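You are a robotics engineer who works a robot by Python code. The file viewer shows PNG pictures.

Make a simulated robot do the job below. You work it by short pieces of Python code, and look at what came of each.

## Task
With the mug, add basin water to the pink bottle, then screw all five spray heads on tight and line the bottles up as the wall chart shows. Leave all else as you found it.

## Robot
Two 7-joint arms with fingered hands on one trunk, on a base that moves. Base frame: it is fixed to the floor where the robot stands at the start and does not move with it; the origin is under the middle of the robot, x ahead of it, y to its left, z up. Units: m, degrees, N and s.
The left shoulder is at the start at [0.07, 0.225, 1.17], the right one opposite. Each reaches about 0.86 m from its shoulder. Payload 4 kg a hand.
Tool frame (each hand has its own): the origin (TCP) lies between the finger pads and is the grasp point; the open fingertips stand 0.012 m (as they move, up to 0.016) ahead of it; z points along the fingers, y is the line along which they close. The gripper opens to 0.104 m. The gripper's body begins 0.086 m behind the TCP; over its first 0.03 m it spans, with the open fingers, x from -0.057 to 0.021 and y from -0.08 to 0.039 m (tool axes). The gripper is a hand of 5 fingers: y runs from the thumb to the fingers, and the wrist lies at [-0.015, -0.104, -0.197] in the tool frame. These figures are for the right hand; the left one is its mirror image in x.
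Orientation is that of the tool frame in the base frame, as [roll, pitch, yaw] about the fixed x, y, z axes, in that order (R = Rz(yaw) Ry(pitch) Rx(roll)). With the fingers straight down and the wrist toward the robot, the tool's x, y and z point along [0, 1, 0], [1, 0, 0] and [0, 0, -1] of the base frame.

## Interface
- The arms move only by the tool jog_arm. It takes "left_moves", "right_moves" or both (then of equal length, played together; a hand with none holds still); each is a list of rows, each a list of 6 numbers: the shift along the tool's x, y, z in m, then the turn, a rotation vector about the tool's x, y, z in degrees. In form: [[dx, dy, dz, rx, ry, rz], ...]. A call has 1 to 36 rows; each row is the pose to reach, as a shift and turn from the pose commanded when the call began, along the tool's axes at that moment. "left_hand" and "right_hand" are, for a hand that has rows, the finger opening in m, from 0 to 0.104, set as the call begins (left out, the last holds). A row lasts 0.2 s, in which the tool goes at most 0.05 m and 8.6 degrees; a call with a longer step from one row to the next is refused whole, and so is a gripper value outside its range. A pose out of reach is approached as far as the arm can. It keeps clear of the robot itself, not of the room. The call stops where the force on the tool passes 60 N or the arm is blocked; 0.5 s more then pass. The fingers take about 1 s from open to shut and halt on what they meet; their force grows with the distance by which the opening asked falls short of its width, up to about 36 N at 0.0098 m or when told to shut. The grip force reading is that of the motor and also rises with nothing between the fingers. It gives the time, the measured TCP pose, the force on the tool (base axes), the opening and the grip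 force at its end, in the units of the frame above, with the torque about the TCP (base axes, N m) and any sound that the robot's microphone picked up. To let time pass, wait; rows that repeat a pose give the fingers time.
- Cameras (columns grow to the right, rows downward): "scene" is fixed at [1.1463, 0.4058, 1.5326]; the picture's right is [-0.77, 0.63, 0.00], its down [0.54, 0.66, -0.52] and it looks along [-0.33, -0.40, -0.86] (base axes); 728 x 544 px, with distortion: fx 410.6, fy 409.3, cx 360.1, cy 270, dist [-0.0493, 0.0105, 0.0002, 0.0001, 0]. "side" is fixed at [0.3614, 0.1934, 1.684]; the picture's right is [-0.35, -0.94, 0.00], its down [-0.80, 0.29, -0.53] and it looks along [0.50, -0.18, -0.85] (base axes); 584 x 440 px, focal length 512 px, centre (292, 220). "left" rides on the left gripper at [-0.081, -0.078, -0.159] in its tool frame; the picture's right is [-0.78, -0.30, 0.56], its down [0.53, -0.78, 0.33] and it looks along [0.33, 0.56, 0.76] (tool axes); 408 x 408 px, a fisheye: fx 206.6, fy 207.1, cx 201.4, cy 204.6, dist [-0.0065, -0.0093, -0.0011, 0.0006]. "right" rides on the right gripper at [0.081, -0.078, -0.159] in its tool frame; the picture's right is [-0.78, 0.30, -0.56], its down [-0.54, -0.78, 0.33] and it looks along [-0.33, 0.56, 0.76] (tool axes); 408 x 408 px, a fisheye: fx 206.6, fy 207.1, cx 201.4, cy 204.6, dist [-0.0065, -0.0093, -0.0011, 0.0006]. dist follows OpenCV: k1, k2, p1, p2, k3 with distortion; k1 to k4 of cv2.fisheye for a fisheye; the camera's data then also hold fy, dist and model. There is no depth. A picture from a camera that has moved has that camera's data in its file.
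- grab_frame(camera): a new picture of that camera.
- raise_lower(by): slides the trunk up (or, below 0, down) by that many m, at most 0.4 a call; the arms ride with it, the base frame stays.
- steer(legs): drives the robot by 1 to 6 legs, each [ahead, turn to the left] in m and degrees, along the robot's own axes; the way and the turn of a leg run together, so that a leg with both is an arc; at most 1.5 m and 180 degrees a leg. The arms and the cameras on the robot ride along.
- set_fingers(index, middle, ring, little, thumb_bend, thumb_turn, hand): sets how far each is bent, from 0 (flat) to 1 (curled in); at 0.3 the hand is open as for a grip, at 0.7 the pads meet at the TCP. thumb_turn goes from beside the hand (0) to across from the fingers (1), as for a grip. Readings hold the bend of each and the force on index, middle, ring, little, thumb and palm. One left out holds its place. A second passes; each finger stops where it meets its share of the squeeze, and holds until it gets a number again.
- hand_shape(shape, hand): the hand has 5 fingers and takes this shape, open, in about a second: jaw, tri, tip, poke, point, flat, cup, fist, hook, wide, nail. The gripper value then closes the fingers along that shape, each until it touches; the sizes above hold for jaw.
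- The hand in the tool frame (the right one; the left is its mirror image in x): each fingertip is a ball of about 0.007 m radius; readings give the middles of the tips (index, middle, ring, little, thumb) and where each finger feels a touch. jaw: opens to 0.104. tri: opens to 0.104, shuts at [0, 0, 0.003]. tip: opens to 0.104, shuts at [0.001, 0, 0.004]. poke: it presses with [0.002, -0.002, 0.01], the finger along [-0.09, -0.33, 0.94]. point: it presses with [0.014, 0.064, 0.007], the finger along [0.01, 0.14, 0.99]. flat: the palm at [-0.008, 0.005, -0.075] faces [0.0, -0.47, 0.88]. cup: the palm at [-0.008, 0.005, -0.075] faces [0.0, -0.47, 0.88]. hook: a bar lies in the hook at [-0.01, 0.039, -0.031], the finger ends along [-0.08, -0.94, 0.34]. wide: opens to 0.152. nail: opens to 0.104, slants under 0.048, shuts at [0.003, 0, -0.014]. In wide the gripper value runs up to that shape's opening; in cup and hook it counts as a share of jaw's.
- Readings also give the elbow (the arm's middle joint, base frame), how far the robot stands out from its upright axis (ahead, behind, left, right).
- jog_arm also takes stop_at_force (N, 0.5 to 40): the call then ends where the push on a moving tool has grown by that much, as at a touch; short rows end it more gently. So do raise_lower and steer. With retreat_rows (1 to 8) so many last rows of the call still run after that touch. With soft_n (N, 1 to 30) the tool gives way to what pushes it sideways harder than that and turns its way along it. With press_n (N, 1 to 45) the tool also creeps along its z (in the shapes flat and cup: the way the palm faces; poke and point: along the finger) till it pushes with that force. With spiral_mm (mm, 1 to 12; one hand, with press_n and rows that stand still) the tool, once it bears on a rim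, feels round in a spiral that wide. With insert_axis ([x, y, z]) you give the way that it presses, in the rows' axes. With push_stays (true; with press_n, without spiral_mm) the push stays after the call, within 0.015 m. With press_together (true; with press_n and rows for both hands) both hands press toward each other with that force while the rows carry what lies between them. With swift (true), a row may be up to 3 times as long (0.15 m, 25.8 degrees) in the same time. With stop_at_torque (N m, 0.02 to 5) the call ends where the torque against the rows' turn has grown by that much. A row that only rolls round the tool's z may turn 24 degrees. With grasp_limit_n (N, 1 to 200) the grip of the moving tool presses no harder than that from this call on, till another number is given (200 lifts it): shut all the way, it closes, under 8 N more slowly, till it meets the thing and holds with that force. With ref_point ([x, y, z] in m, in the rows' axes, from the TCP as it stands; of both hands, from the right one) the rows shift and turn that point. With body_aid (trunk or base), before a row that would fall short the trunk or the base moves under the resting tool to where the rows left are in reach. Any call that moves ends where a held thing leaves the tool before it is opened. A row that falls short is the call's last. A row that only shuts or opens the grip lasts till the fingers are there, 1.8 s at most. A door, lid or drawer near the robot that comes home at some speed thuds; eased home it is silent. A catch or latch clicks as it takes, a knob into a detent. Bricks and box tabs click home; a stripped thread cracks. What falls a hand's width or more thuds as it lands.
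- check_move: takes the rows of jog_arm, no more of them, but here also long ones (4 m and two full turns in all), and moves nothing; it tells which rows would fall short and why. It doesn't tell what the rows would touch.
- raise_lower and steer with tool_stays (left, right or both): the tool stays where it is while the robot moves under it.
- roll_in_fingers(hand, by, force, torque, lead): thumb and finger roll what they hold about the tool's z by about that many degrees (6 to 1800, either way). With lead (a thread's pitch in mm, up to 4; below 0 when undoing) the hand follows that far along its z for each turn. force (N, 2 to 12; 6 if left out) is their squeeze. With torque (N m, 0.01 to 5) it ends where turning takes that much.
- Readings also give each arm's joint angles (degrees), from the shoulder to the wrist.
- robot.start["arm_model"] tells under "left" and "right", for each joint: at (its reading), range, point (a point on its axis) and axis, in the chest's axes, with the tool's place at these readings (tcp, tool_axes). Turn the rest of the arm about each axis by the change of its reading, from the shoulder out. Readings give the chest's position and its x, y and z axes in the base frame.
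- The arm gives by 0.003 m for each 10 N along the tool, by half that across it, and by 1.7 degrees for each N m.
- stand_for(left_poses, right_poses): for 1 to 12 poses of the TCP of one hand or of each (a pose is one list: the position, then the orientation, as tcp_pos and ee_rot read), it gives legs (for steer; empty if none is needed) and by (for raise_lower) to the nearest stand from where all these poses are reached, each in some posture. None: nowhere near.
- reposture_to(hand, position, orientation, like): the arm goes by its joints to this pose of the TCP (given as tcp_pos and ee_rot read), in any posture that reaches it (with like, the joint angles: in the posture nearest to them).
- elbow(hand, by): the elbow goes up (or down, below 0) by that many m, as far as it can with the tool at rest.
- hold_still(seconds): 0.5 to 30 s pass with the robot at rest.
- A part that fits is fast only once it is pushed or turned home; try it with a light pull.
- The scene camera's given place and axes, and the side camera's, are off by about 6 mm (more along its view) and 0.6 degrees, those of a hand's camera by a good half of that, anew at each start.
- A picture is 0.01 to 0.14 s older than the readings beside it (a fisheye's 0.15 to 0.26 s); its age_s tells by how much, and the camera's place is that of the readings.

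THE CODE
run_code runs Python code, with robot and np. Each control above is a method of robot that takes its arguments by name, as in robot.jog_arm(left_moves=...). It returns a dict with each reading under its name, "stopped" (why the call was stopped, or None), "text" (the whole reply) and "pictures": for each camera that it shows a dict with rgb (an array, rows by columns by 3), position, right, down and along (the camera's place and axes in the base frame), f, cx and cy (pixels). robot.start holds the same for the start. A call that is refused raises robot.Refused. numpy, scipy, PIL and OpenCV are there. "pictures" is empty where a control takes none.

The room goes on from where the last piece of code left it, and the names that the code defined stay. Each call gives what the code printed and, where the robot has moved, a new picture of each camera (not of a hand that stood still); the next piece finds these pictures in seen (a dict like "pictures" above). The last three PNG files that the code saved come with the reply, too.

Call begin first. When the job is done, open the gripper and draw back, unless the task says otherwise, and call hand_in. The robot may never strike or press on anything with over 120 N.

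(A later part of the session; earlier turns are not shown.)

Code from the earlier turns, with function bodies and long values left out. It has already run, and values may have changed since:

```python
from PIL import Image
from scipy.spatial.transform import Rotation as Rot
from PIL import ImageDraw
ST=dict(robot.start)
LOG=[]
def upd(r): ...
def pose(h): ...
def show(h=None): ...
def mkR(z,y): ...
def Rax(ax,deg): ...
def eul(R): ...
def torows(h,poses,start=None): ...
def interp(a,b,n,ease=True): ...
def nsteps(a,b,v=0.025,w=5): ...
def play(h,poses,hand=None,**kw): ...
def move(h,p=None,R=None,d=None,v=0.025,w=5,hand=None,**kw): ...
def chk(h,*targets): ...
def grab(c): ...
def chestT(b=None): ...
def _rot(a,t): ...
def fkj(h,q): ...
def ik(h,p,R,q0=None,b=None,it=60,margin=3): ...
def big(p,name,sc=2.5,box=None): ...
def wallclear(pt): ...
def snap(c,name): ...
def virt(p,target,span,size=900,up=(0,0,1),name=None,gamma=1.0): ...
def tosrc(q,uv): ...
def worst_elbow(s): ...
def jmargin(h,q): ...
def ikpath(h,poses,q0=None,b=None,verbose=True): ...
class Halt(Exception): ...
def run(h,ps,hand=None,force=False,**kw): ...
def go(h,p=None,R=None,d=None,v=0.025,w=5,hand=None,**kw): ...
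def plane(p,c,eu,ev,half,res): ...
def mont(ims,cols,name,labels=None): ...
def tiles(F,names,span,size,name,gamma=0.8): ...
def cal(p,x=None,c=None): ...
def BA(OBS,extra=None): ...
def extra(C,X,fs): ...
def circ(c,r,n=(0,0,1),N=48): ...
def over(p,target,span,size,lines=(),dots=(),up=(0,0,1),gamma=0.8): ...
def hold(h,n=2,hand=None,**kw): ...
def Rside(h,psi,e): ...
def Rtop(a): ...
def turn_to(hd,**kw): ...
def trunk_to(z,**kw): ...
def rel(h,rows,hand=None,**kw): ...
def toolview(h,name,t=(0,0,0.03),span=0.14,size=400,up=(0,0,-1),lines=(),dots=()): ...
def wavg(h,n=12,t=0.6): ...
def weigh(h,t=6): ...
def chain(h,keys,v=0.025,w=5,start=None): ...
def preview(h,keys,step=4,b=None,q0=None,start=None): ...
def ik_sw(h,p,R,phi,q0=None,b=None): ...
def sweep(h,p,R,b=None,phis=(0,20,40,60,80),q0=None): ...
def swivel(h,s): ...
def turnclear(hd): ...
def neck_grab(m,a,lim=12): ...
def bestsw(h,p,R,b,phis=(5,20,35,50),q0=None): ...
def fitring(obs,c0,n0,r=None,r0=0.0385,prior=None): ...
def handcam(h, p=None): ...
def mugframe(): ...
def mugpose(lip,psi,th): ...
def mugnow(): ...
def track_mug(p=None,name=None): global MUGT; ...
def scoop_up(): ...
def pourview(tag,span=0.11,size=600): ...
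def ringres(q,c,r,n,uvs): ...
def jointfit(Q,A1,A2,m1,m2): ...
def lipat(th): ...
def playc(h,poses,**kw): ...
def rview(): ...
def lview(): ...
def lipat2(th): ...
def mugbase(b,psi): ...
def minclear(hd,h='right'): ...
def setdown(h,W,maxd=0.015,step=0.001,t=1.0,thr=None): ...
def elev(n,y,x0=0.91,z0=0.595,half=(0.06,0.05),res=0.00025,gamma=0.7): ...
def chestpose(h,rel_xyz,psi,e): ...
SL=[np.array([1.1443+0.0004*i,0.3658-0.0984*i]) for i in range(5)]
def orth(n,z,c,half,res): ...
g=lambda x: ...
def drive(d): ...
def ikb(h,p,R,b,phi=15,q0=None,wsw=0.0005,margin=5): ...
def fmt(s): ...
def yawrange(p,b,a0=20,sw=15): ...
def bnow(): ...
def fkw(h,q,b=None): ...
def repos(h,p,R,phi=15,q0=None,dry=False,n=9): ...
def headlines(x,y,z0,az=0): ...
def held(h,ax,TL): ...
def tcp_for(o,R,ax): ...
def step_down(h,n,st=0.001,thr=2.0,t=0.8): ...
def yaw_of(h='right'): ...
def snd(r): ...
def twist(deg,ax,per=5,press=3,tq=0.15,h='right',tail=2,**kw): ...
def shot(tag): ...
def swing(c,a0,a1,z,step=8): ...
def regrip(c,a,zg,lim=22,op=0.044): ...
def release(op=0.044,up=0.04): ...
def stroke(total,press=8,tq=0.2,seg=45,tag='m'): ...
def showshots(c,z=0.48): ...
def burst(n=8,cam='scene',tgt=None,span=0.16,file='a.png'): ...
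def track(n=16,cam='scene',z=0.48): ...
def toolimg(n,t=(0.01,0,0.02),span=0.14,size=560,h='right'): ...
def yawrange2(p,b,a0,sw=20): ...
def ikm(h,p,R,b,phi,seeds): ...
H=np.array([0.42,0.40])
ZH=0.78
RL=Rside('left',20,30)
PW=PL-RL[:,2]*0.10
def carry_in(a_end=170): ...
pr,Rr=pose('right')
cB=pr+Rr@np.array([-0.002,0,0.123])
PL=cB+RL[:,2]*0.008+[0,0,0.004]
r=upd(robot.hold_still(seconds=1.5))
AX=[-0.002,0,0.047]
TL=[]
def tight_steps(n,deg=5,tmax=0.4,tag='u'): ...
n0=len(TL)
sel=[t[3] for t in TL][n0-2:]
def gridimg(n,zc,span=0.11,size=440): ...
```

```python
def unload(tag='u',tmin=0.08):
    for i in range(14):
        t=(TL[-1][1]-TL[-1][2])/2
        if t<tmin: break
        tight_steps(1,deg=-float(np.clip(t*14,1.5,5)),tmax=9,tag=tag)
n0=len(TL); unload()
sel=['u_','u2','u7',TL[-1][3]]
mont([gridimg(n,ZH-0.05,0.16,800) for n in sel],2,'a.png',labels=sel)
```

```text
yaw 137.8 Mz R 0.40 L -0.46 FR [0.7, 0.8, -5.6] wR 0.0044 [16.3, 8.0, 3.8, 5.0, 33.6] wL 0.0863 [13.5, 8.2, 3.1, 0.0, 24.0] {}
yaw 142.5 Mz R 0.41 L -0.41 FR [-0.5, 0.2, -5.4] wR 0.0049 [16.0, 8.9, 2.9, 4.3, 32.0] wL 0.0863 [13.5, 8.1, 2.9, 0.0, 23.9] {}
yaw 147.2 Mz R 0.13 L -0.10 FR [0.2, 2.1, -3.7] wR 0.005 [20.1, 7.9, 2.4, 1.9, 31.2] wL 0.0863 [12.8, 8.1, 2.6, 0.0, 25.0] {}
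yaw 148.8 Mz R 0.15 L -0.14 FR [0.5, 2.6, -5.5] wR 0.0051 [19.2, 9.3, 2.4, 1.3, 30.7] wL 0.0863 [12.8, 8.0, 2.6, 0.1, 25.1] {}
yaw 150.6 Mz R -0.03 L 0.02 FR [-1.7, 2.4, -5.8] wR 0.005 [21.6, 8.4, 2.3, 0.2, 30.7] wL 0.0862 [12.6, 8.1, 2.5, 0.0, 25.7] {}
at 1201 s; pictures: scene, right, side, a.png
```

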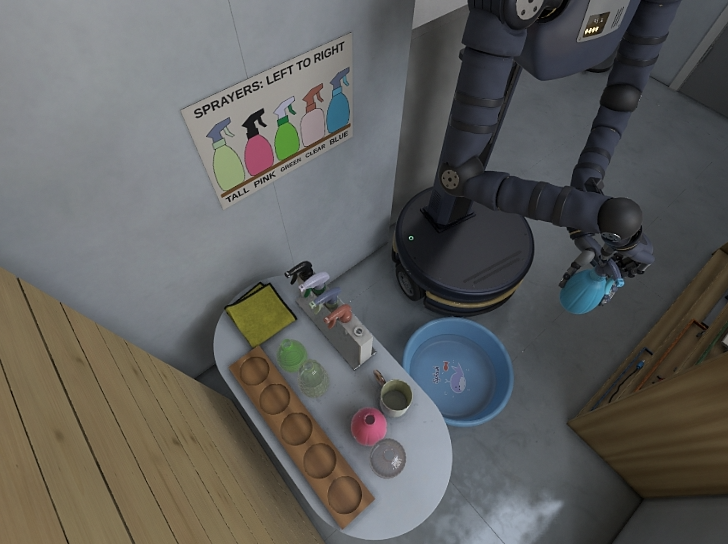

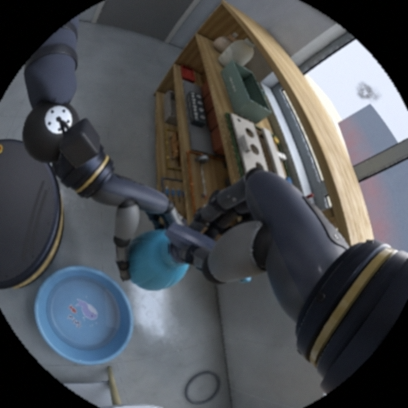

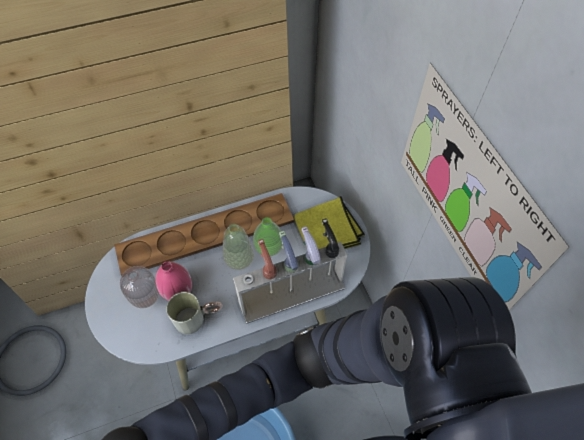

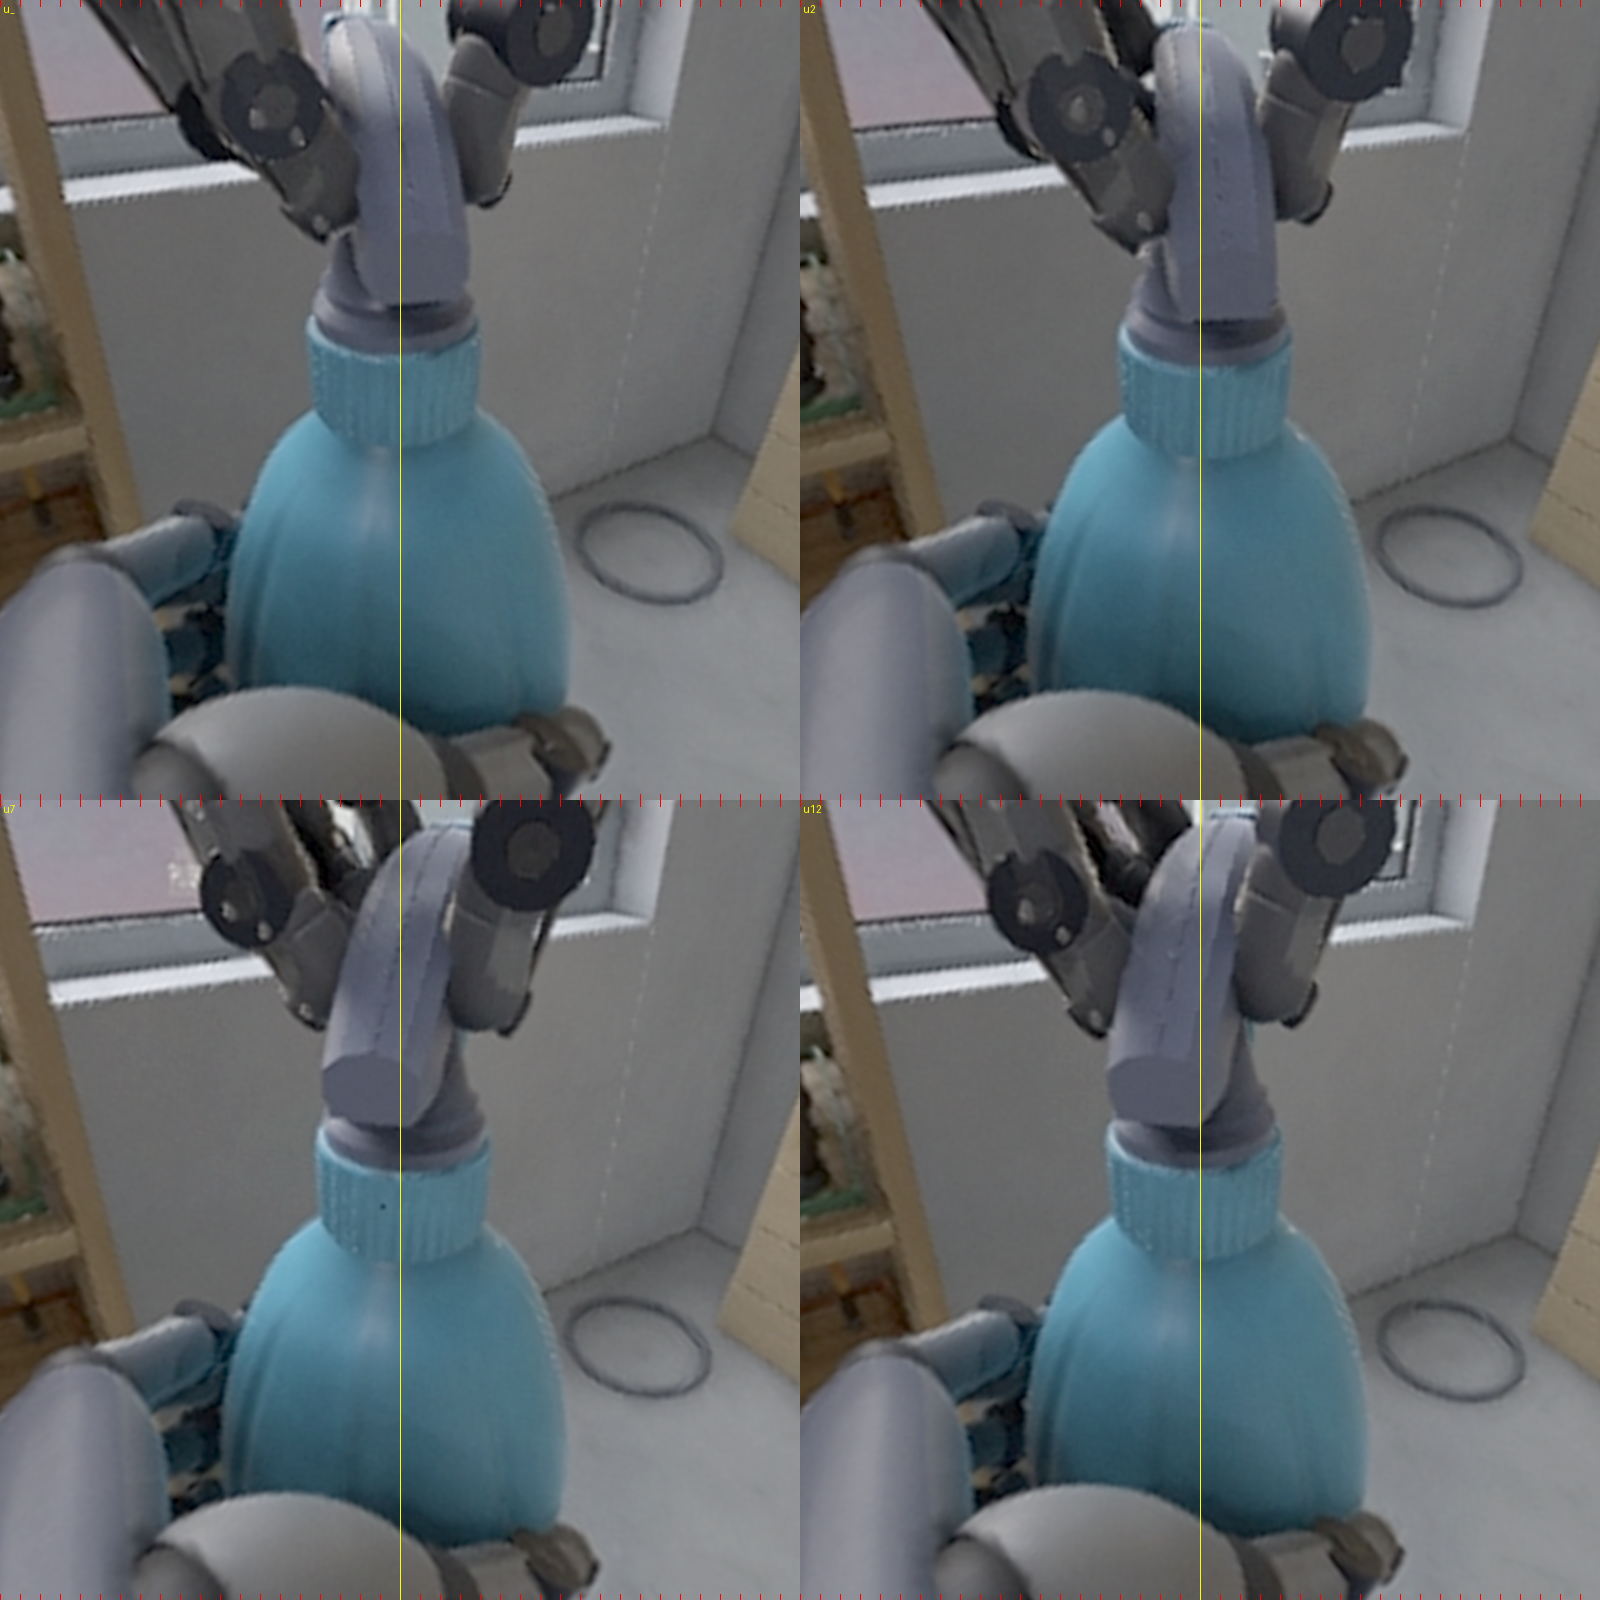

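```python
n0=len(TL); tight_steps(4,deg=4,tmax=0.64); tight_steps(8,deg=3,tmax=0.92)
n1=len(TL)
sel=[t for t in TL[n0+3:]]
mont([gridimg(t[3],ZH-0.05,0.16,560) for t in sel[-6:]],3,'a.png',labels=['%s %.0f %.2f'%(t[3],t[0],(t[1]-t[2])/2) for t in sel[-6:]])
print(LOG[-2]['text'][-600:])
```

```text
yaw 146.8 Mz R 0.06 L -0.06 FR [0.0, 3.0, -5.4] wR 0.005 [19.6, 11.2, 3.6, 2.8, 35.5] wL 0.0861 [12.1, 7.9, 3.5, 0.1, 25.8] {}
yaw 143.0 Mz R 0.18 L -0.16 FR [0.1, 3.0, -5.6] wR 0.005 [17.9, 11.0, 4.3, 4.5, 36.2] wL 0.0861 [12.2, 8.1, 3.9, 0.0, 26.0] {}
yaw 139.1 Mz R 0.24 L -0.23 FR [-0.6, 1.8, -5.1] wR 0.0047 [15.4, 9.4, 4.3, 6.1, 34.0] wL 0.0861 [12.2, 8.3, 4.2, 0.1, 25.3] {}
yaw 135.6 Mz R 0.44 L -0.41 FR [0.2, -0.3, -5.8] wR 0.0047 [14.3, 9.0, 5.1, 7.7, 35.5] wL 0.0859 [12.3, 8.5, 4.2, 0.0, 24.8] {}
yaw 132.7 Mz R 0.60 L -0.58 FR [0.5, -0.8, -5.5] wR 0.0043 [12.7, 9.1, 5.1, 10.1, 37.2] wL 0.0859 [12.4, 8.5, 4.5, 0.1, 24.8] {}
yaw 129.7 Mz R 0.69 L -0.68 FR [0.9, -0.7, -5.1] wR 0.0041 [14.1, 6.9, 4.9, 11.4, 37.4] wL 0.0859 [12.8, 8.6, 4.7, 0.1, 24.4] {}
yaw 126.7 Mz R 0.73 L -0.72 FR [0.7, 0.3, -6.1] wR 0.0039 [9.8, 8.2, 6.4, 11.1, 36.9] wL 0.0859 [13.0, 8.5, 4.5, 0.0, 24.5] {}
yaw 124.2 Mz R 0.73 L -0.76 FR [1.3, -0.7, -6.8] wR 0.0031 [10.5, 7.6, 5.5, 10.7, 35.5] wL 0.0858 [13.1, 8.4, 4.4, 0.0, 24.4] {}
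yaw 120.9 Mz R 0.76 L -0.76 FR [0.6, -0.5, -7.0] wR 0.0032 [10.9, 7.6, 5.3, 10.6, 35.7] wL 0.0858 [13.0, 8.3, 4.4, 0.0, 24.4] {}
yaw 118.2 Mz R 0.77 L -0.78 FR [0.4, -0.9, -6.4] wR 0.0025 [11.1, 8.3, 5.7, 9.8, 35.6] wL 0.0856 [13.0, 8.2, 3.8, 0.0, 23.7] {}
yaw 115.4 Mz R 0.96 L -0.91 FR [0.8, -1.4, -4.9] wR 0.0025 [10.5, 8.0, 6.4, 11.8, 38.6] wL 0.0855 [13.2, 8.4, 3.6, 0.1, 23.9] {}
, 0.004]]
right_touch: [[0.0074, 0.0028, 0.0043], [-0.0134, 0.0052, 0.0041], [-0.0273, 0.0076, 0.001], [-0.0425, 0.0074, -0.0118], [-0.0014, -0.012, 0.0021]]
right_joint angles: [5.4, 13.2, -20.2, 113.6, 21.2, -77.1, -9.3]
right_elbow: [0.5468, 0.0302, 0.8715]
right joints allow a turn about the tool's z of: [50.0, -210.0]
trunk travel left (down, up): [-0.685, 0.255]
robot x, y, heading: [0.239, -0.033, 79.8]
stands out: [0.523, 0.27, 0.317, 0.36]
chest position: [0.2383, -0.0347, 1.1901]
chest axes: [[0.1768, 0.9843, -0.0005], [-0.9843, 0.1768, 0.0002], [0.0002, 0.0005, 1.0]]
stops so far: 4
at 1216 s; pictures: scene, right, side, a.png
```

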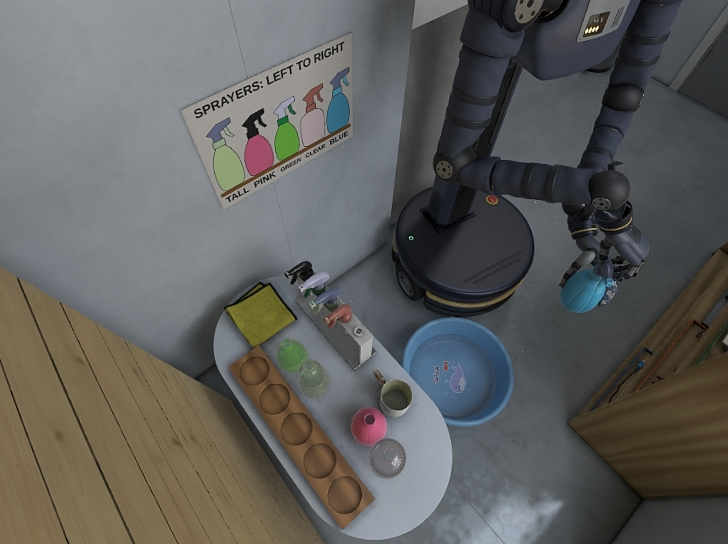

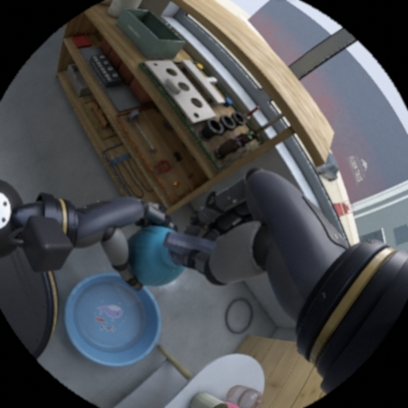

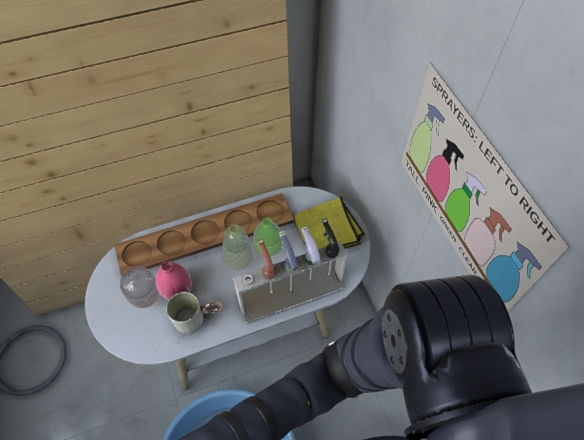

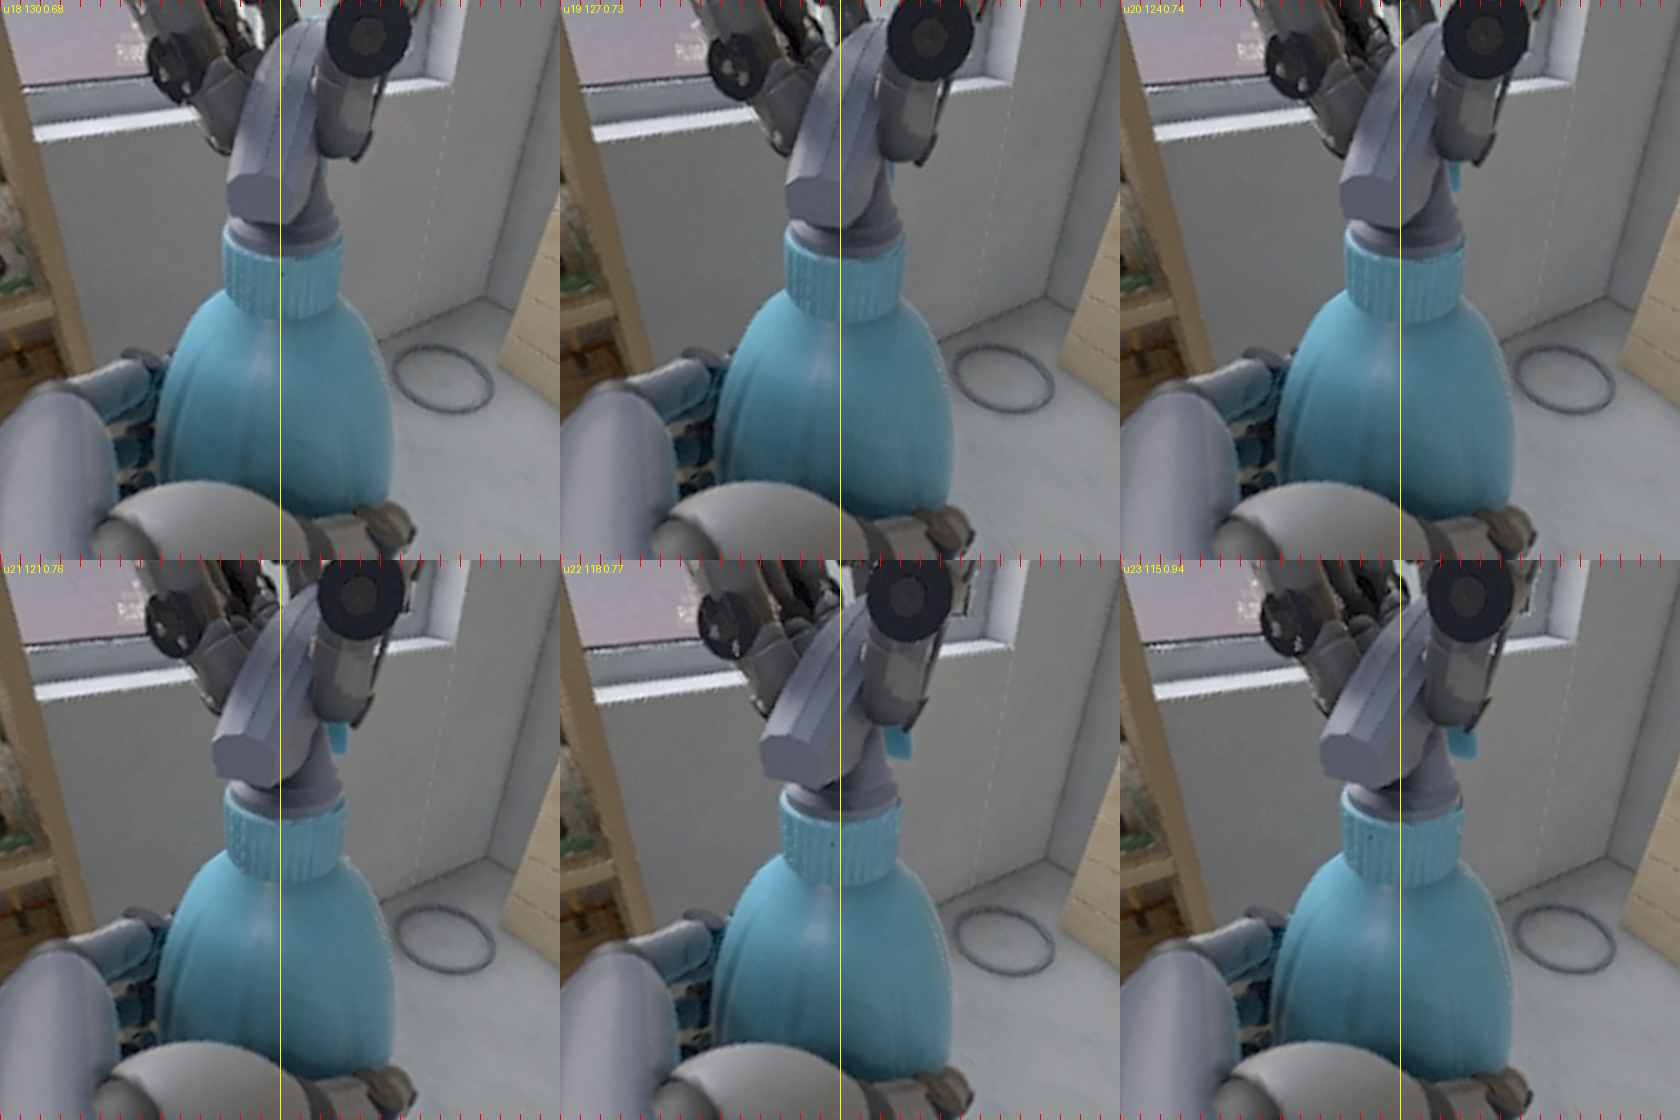

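```python
n0=len(TL); tight_steps(2,deg=2.5,tmax=1.02)
r=upd(robot.hold_still(seconds=1)); print(r['right_moment'],r['left_moment'])
n1=len(TL); unload()
sel=[TL[n0-2],TL[n0-1]]+TL[n0:n1]+[TL[-1]]
mont([gridimg(t[3],ZH-0.05,0.16,560) for t in sel[-6:]],3,'a.png',labels=['%s %.0f %.2f'%(t[3],t[0],(t[1]-t[2])/2) for t in sel[-6:]])
```

```text
yaw 113.2 Mz R 1.05 L -1.06 FR [0.7, -0.9, -7.3] wR 0.0026 [10.8, 8.1, 6.7, 12.8, 39.8] wL 0.0855 [12.9, 8.2, 3.8, 0.0, 25.0] {}
[-0.14, -0.03, 1.09] [0.02, 0.0, -1.12]
yaw 117.6 Mz R 0.81 L -0.77 FR [1.5, -1.0, -5.9] wR 0.0037 [12.0, 7.0, 5.2, 9.8, 36.1] wL 0.0852 [13.4, 7.9, 3.1, 0.0, 24.2] {}
yaw 122.0 Mz R 0.60 L -0.63 FR [0.5, 1.0, -4.7] wR 0.0042 [13.8, 6.5, 4.3, 7.3, 33.4] wL 0.0852 [13.4, 7.5, 3.0, 0.0, 24.1] {}
yaw 127.1 Mz R 0.44 L -0.46 FR [0.2, 0.2, -5.7] wR 0.0044 [17.4, 8.2, 3.6, 3.8, 31.7] wL 0.0852 [13.5, 7.2, 2.7, 0.0, 24.0] {}
yaw 131.5 Mz R 0.32 L -0.33 FR [-0.2, 0.8, -5.5] wR 0.0044 [15.9, 8.4, 3.8, 2.4, 29.9] wL 0.085 [13.3, 7.1, 2.6, 0.0, 24.3] {}
yaw 135.7 Mz R 0.13 L -0.14 FR [-0.5, 2.4, -5.3] wR 0.004 [19.3, 8.2, 4.3, 1.3, 31.8] wL 0.0845 [12.9, 7.7, 3.4, 0.0, 26.3] {}
yaw 137.9 Mz R -0.02 L 0.05 FR [-1.3, 3.2, -6.2] wR 0.0041 [22.3, 8.6, 3.3, 1.4, 32.5] wL 0.0845 [12.5, 7.6, 3.3, 0.0, 26.6] {}
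at 1228 s; pictures: scene, right, side, a.png
```

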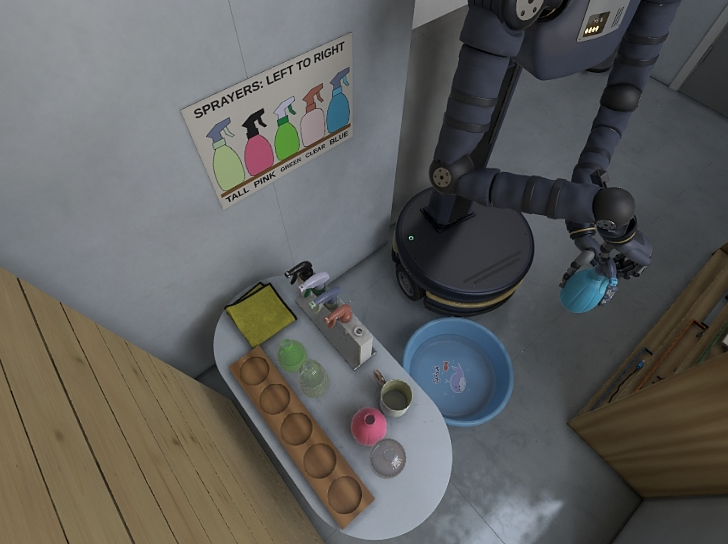

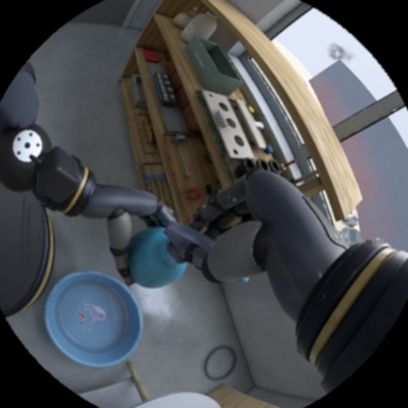

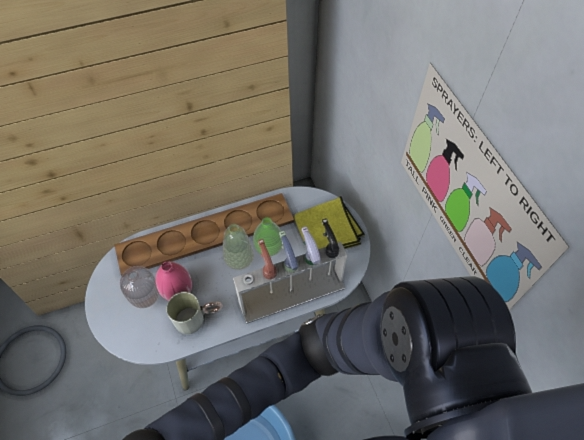

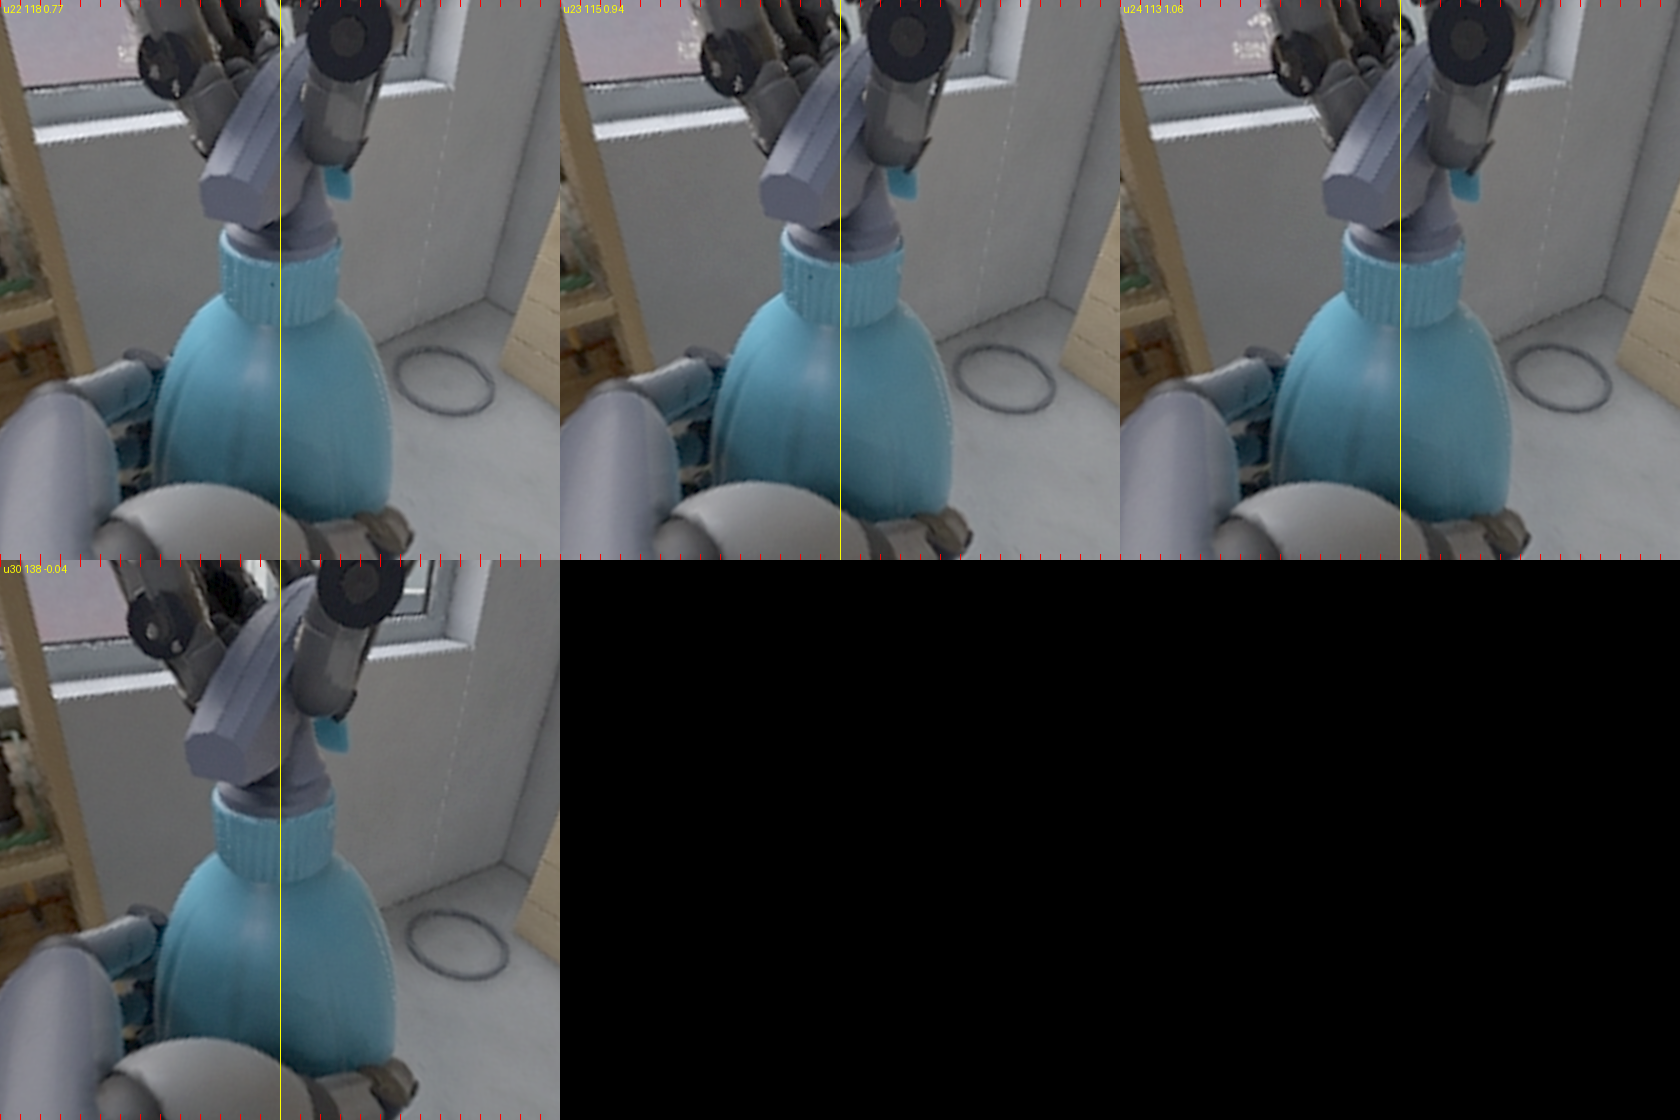

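```python
hold('right',3,0.0,grasp_limit_n=28)
hold('left',5,0.125); print(weigh('right',0.6),ST['right_finger forces'],ST['right_gripper_width'])
go('left',PW,RL,v=0.015); snap('right','v0'); snap('left','v0l')
b=bnow(); p0,R0=pose('right')
keys=[([0.58,0.44,0.785],Rtop(100)),([0.80,0.37,0.80],Rtop(55)),([1.03,0.19,0.80],Rtop(20))]
sol=preview('right',keys,step=8)
b2=(b[0],b[1],b[2],1.08)
q=ik('right',[1.03,0.19,0.80],Rtop(20),sol[-1]['q'],b2)['q']
sol=preview('right',[([SL[4][0],SL[4][1],0.80],Rtop(15))],b=b2,q0=q,start=(np.array([1.03,0.19,0.80]),Rtop(20)))
mont([toolimg('v0')['rgb'],toolimg('t0')['rgb'],over('v0l',[H[0],H[1],ZH-0.08],0.26,560)['img']],3,'a.png')
```

```text
[-0.04 -0.08 -4.52] [15.3, 6.0, 4.8, 3.1, 29.4, 0.1] 0.0052
[0.432 0.403 0.778] err 0.0000 [ 11.  20. -21. 108.  41. -77. -27.] el [0.591 0.052 0.888] wr [0.515 0.339 0.976] worst 0.351 jm 35
[0.594 0.436 0.786] err 0.0002 [  9.  23.  -3. 104.  30. -74.  -8.] el [0.608 0.037 0.892] wr [0.622 0.334 0.983] worst 0.341 jm 39
[0.786 0.374 0.799] err 0.0000 [  4.  27.  17. 101.  19. -75.  11.] el [0.629 0.006 0.9  ] wr [0.743 0.278 0.996] worst 0.288 jm 39
[0.939 0.261 0.8  ] err 0.0000 [ -2.  32.  36.  91.  19. -72.  15.] el [ 0.657 -0.03   0.918] wr [0.861 0.19  0.997] worst 0.223 jm 42
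[1.03 0.19 0.8 ] err 0.0000 [ -1.  38.  44.  77.  17. -68.  17.] el [ 0.685 -0.032  0.939] wr [0.937 0.14  0.997] worst 0.214 jm 46
[1.037 0.176 0.8  ] err 0.0000 [  0.  46.  49.  85.  21. -84.  16.] el [ 0.717 -0.036  0.861] wr [0.944 0.127 0.997] worst 0.190 jm 31
[1.088 0.081 0.8  ] err 0.0000 [ -7.  49.  64.  76.  26. -79.   5.] el [ 0.725 -0.066  0.877] wr [0.993 0.035 0.997] worst 0.156 jm 35
[ 1.139 -0.014  0.8  ] err 0.0000 [-11.  55.  76.  58.  30. -73.  -8.] el [ 0.745 -0.084  0.911] wr [ 1.042 -0.056  0.997] worst 0.151 jm 42
[ 1.146 -0.028  0.8  ] err 0.0000 [-12.  57.  78.  55.  30. -72. -10.] el [ 0.749 -0.086  0.919] wr [ 1.049 -0.069  0.997] worst 0.153 jm 43
at 1238 s; pictures: scene, left, side, a.png
```

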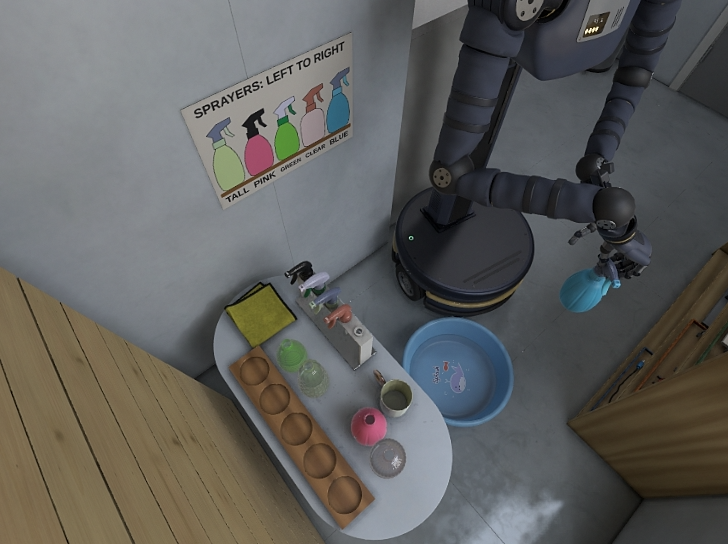

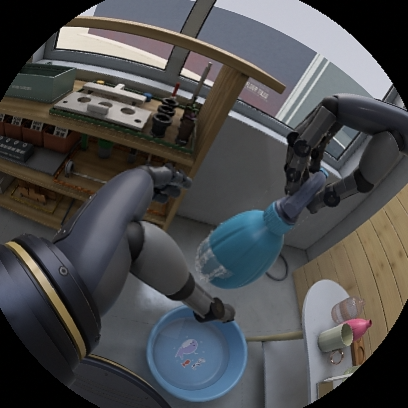

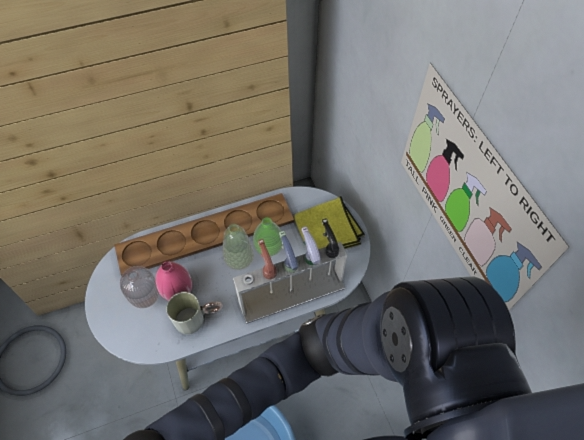

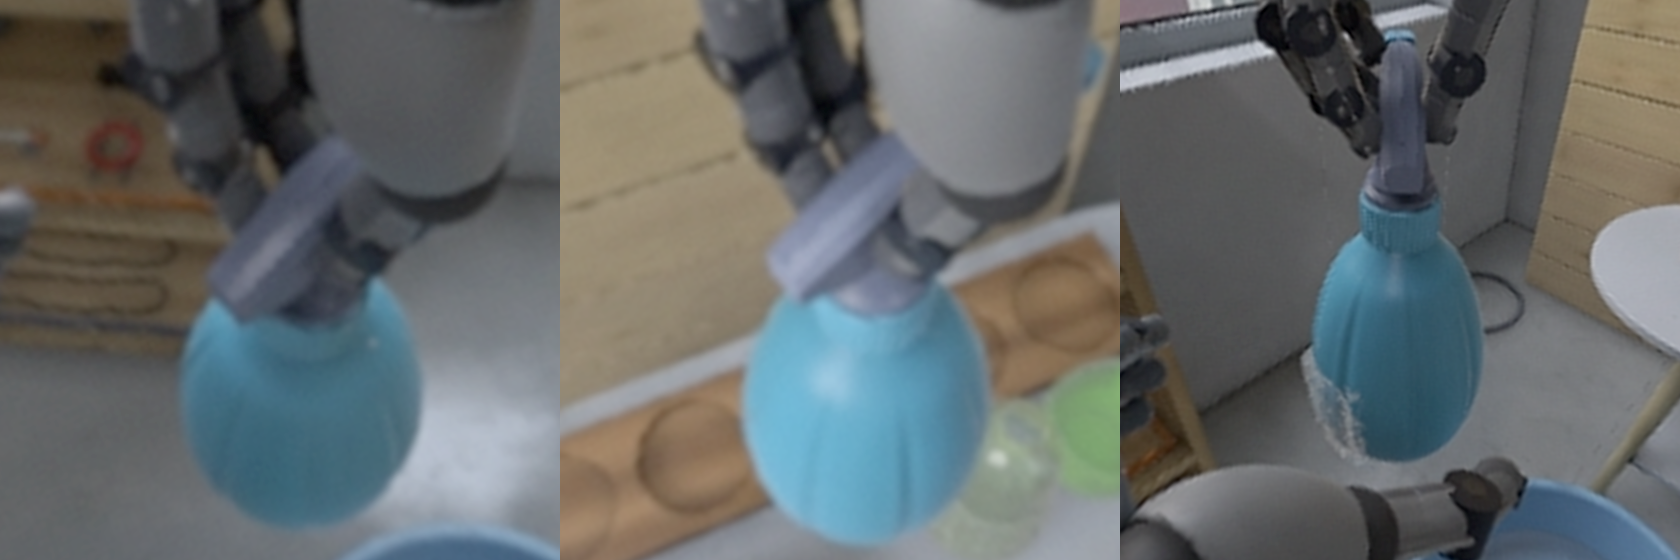

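```python
def smooth(keys,n,h='right'):
    ks=[pose(h)]+[(np.array(p,float),R) for p,R in keys]
    Ls=np.array([max(np.linalg.norm(ks[i+1][0]-ks[i][0]),0.2*Rot.from_matrix(ks[i][1].T@ks[i+1][1]).magnitude(),1e-6) for i in range(len(ks)-1)]); cs=np.r_[0,np.cumsum(Ls)]/Ls.sum()
    out=[]
    for i in range(1,n+1):
        u=i/n; u=0.4*u+0.6*(1-np.cos(np.pi*u))/2; j=min(np.searchsorted(cs,u,side='right')-1,len(Ls)-1); t=(u-cs[j])/(cs[j+1]-cs[j])
        (p0,R0),(p1,R1)=ks[j],ks[j+1]; out.append((p0+(p1-p0)*t,R0@Rot.from_rotvec(Rot.from_matrix(R0.T@R1).as_rotvec()*t).as_matrix()))
    return out
run('right',smooth([([0.58,0.44,0.785],Rtop(100)),([0.80,0.37,0.80],Rtop(55)),([1.03,0.19,0.80],Rtop(20))],36))
trunk_to(1.08,tool_stays='right')
R=Rtop(15); tg=np.array([SL[4][0],SL[4][1],0.80])-R@np.array([-0.002,0,0])
run('right',smooth([(tg,R)],16))
r=upd(robot.raise_lower(by=-0.17)); print(weigh('right',0.6)); show('right')
snap('right','w0'); snap('scene','w0s'); snap('side','w0d')
L=[circ([SL[4][0],SL[4][1],0.425],0.041),circ([SL[4][0],SL[4][1],0.505],0.043)]
mont([over(n,[SL[4][0],SL[4][1],0.5],0.22,520,L)['img'] for n in('w0','w0s','w0d')],3,'a.png')
```

```text
[-0.31  0.16 -4.48]
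right pos [1.1438, -0.0247, 0.6295] rot [-179.8, 0.0, 105.0] F [-0.5, -1.1, -4.3] M [-0.04, 0.0, 0.01] w 0.0053 gf 28.1 
   q [-11.5, 56.2, 77.6, 56.1, 29.3, -72.4, -10.0] elbow [0.7477, -0.0867, 0.7467] ff [17.1, 5.5, 4.1, 0.2, 27.3, 0.0]
t 1259.0 base [0.239, -0.033, 79.8] chest [0.2396, -0.0358, 0.9111] out [0.492, 0.27, 0.4, 0.946] stopped None
at 1259 s; pictures: scene, right, left, side, a.png
```

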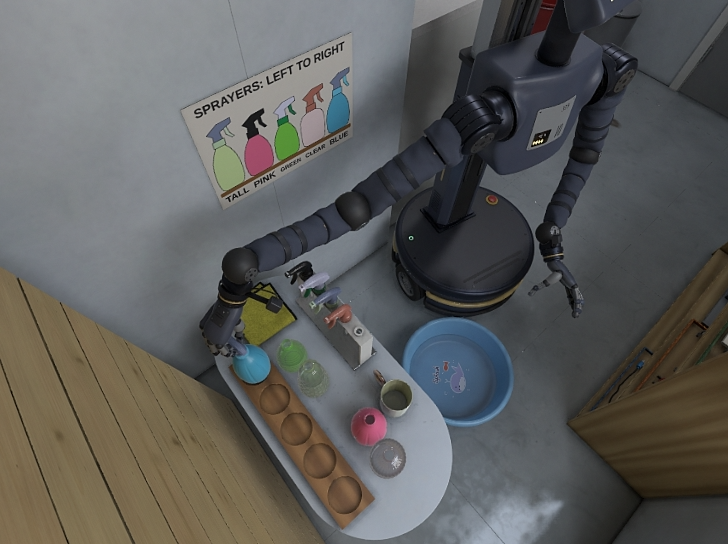

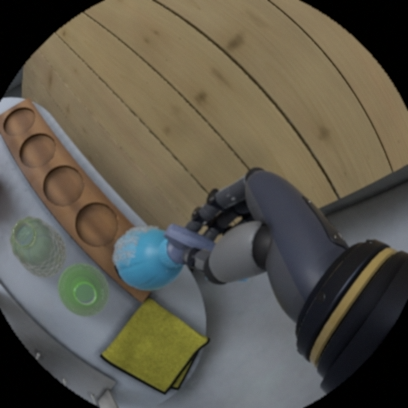

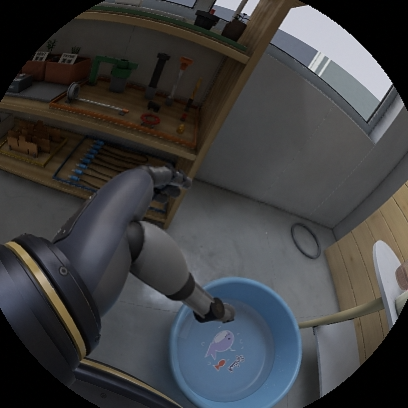

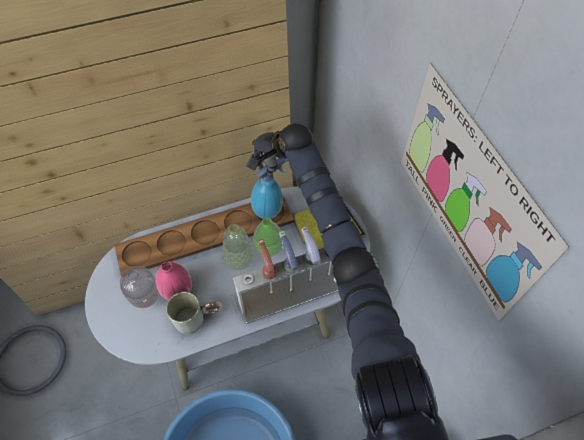

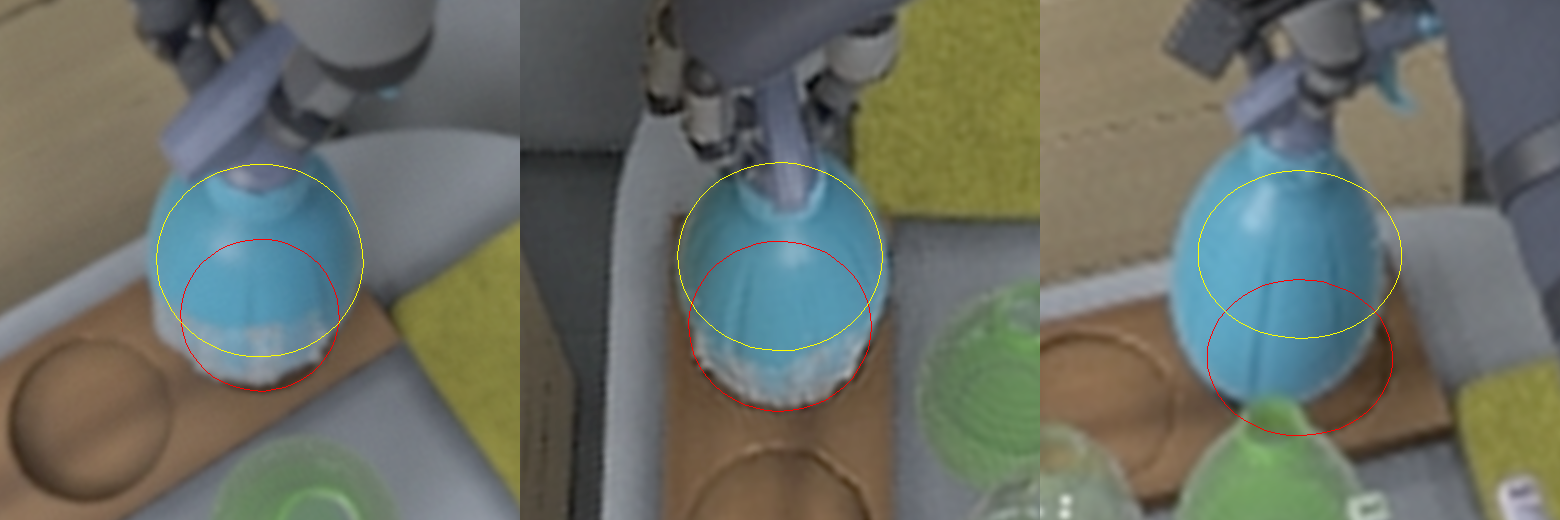

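```python
go('right',[tg[0]+0.001,tg[1]-0.001,0.607],R,v=0.004)
setdown('right',4.5,maxd=0.018,thr=-0.5,t=0.5); f=weigh('right',2); print(f); show('right')
snap('right','w1'); snap('scene','w1s'); snap('side','w1d')
L=[circ([SL[4][0],SL[4][1],0.425],0.041),circ([SL[4][0],SL[4][1],0.475],0.043),circ([SL[4][0],SL[4][1],0.552],0.017)]
mont([over(n,[SL[4][0],SL[4][1],0.5],0.22,520,L)['img'] for n in('w1','w1s','w1d')],3,'a.png')
```

```text
down after 9 [-0.63 -0.72  2.01] [1.1451, -0.0252, 0.6003]
[-0.07 -0.78  2.3 ]
right pos [1.145, -0.0253, 0.6003] rot [179.5, 0.0, 105.0] F [0.5, -1.0, 1.5] M [-0.08, 0.0, 0.02] w 0.0057 gf 28.3 
   q [-10.6, 54.5, 76.5, 53.5, 29.3, -67.8, -11.6] elbow [0.742, -0.0839, 0.7389] ff [16.3, 5.8, 1.7, 0.0, 24.0, 0.1]
t 1275.5 base [0.239, -0.033, 79.8] chest [0.2377, -0.0353, 0.9111] out [0.492, 0.27, 0.4, 0.948] stopped None
at 1276 s; pictures: scene, right, side, a.png
```

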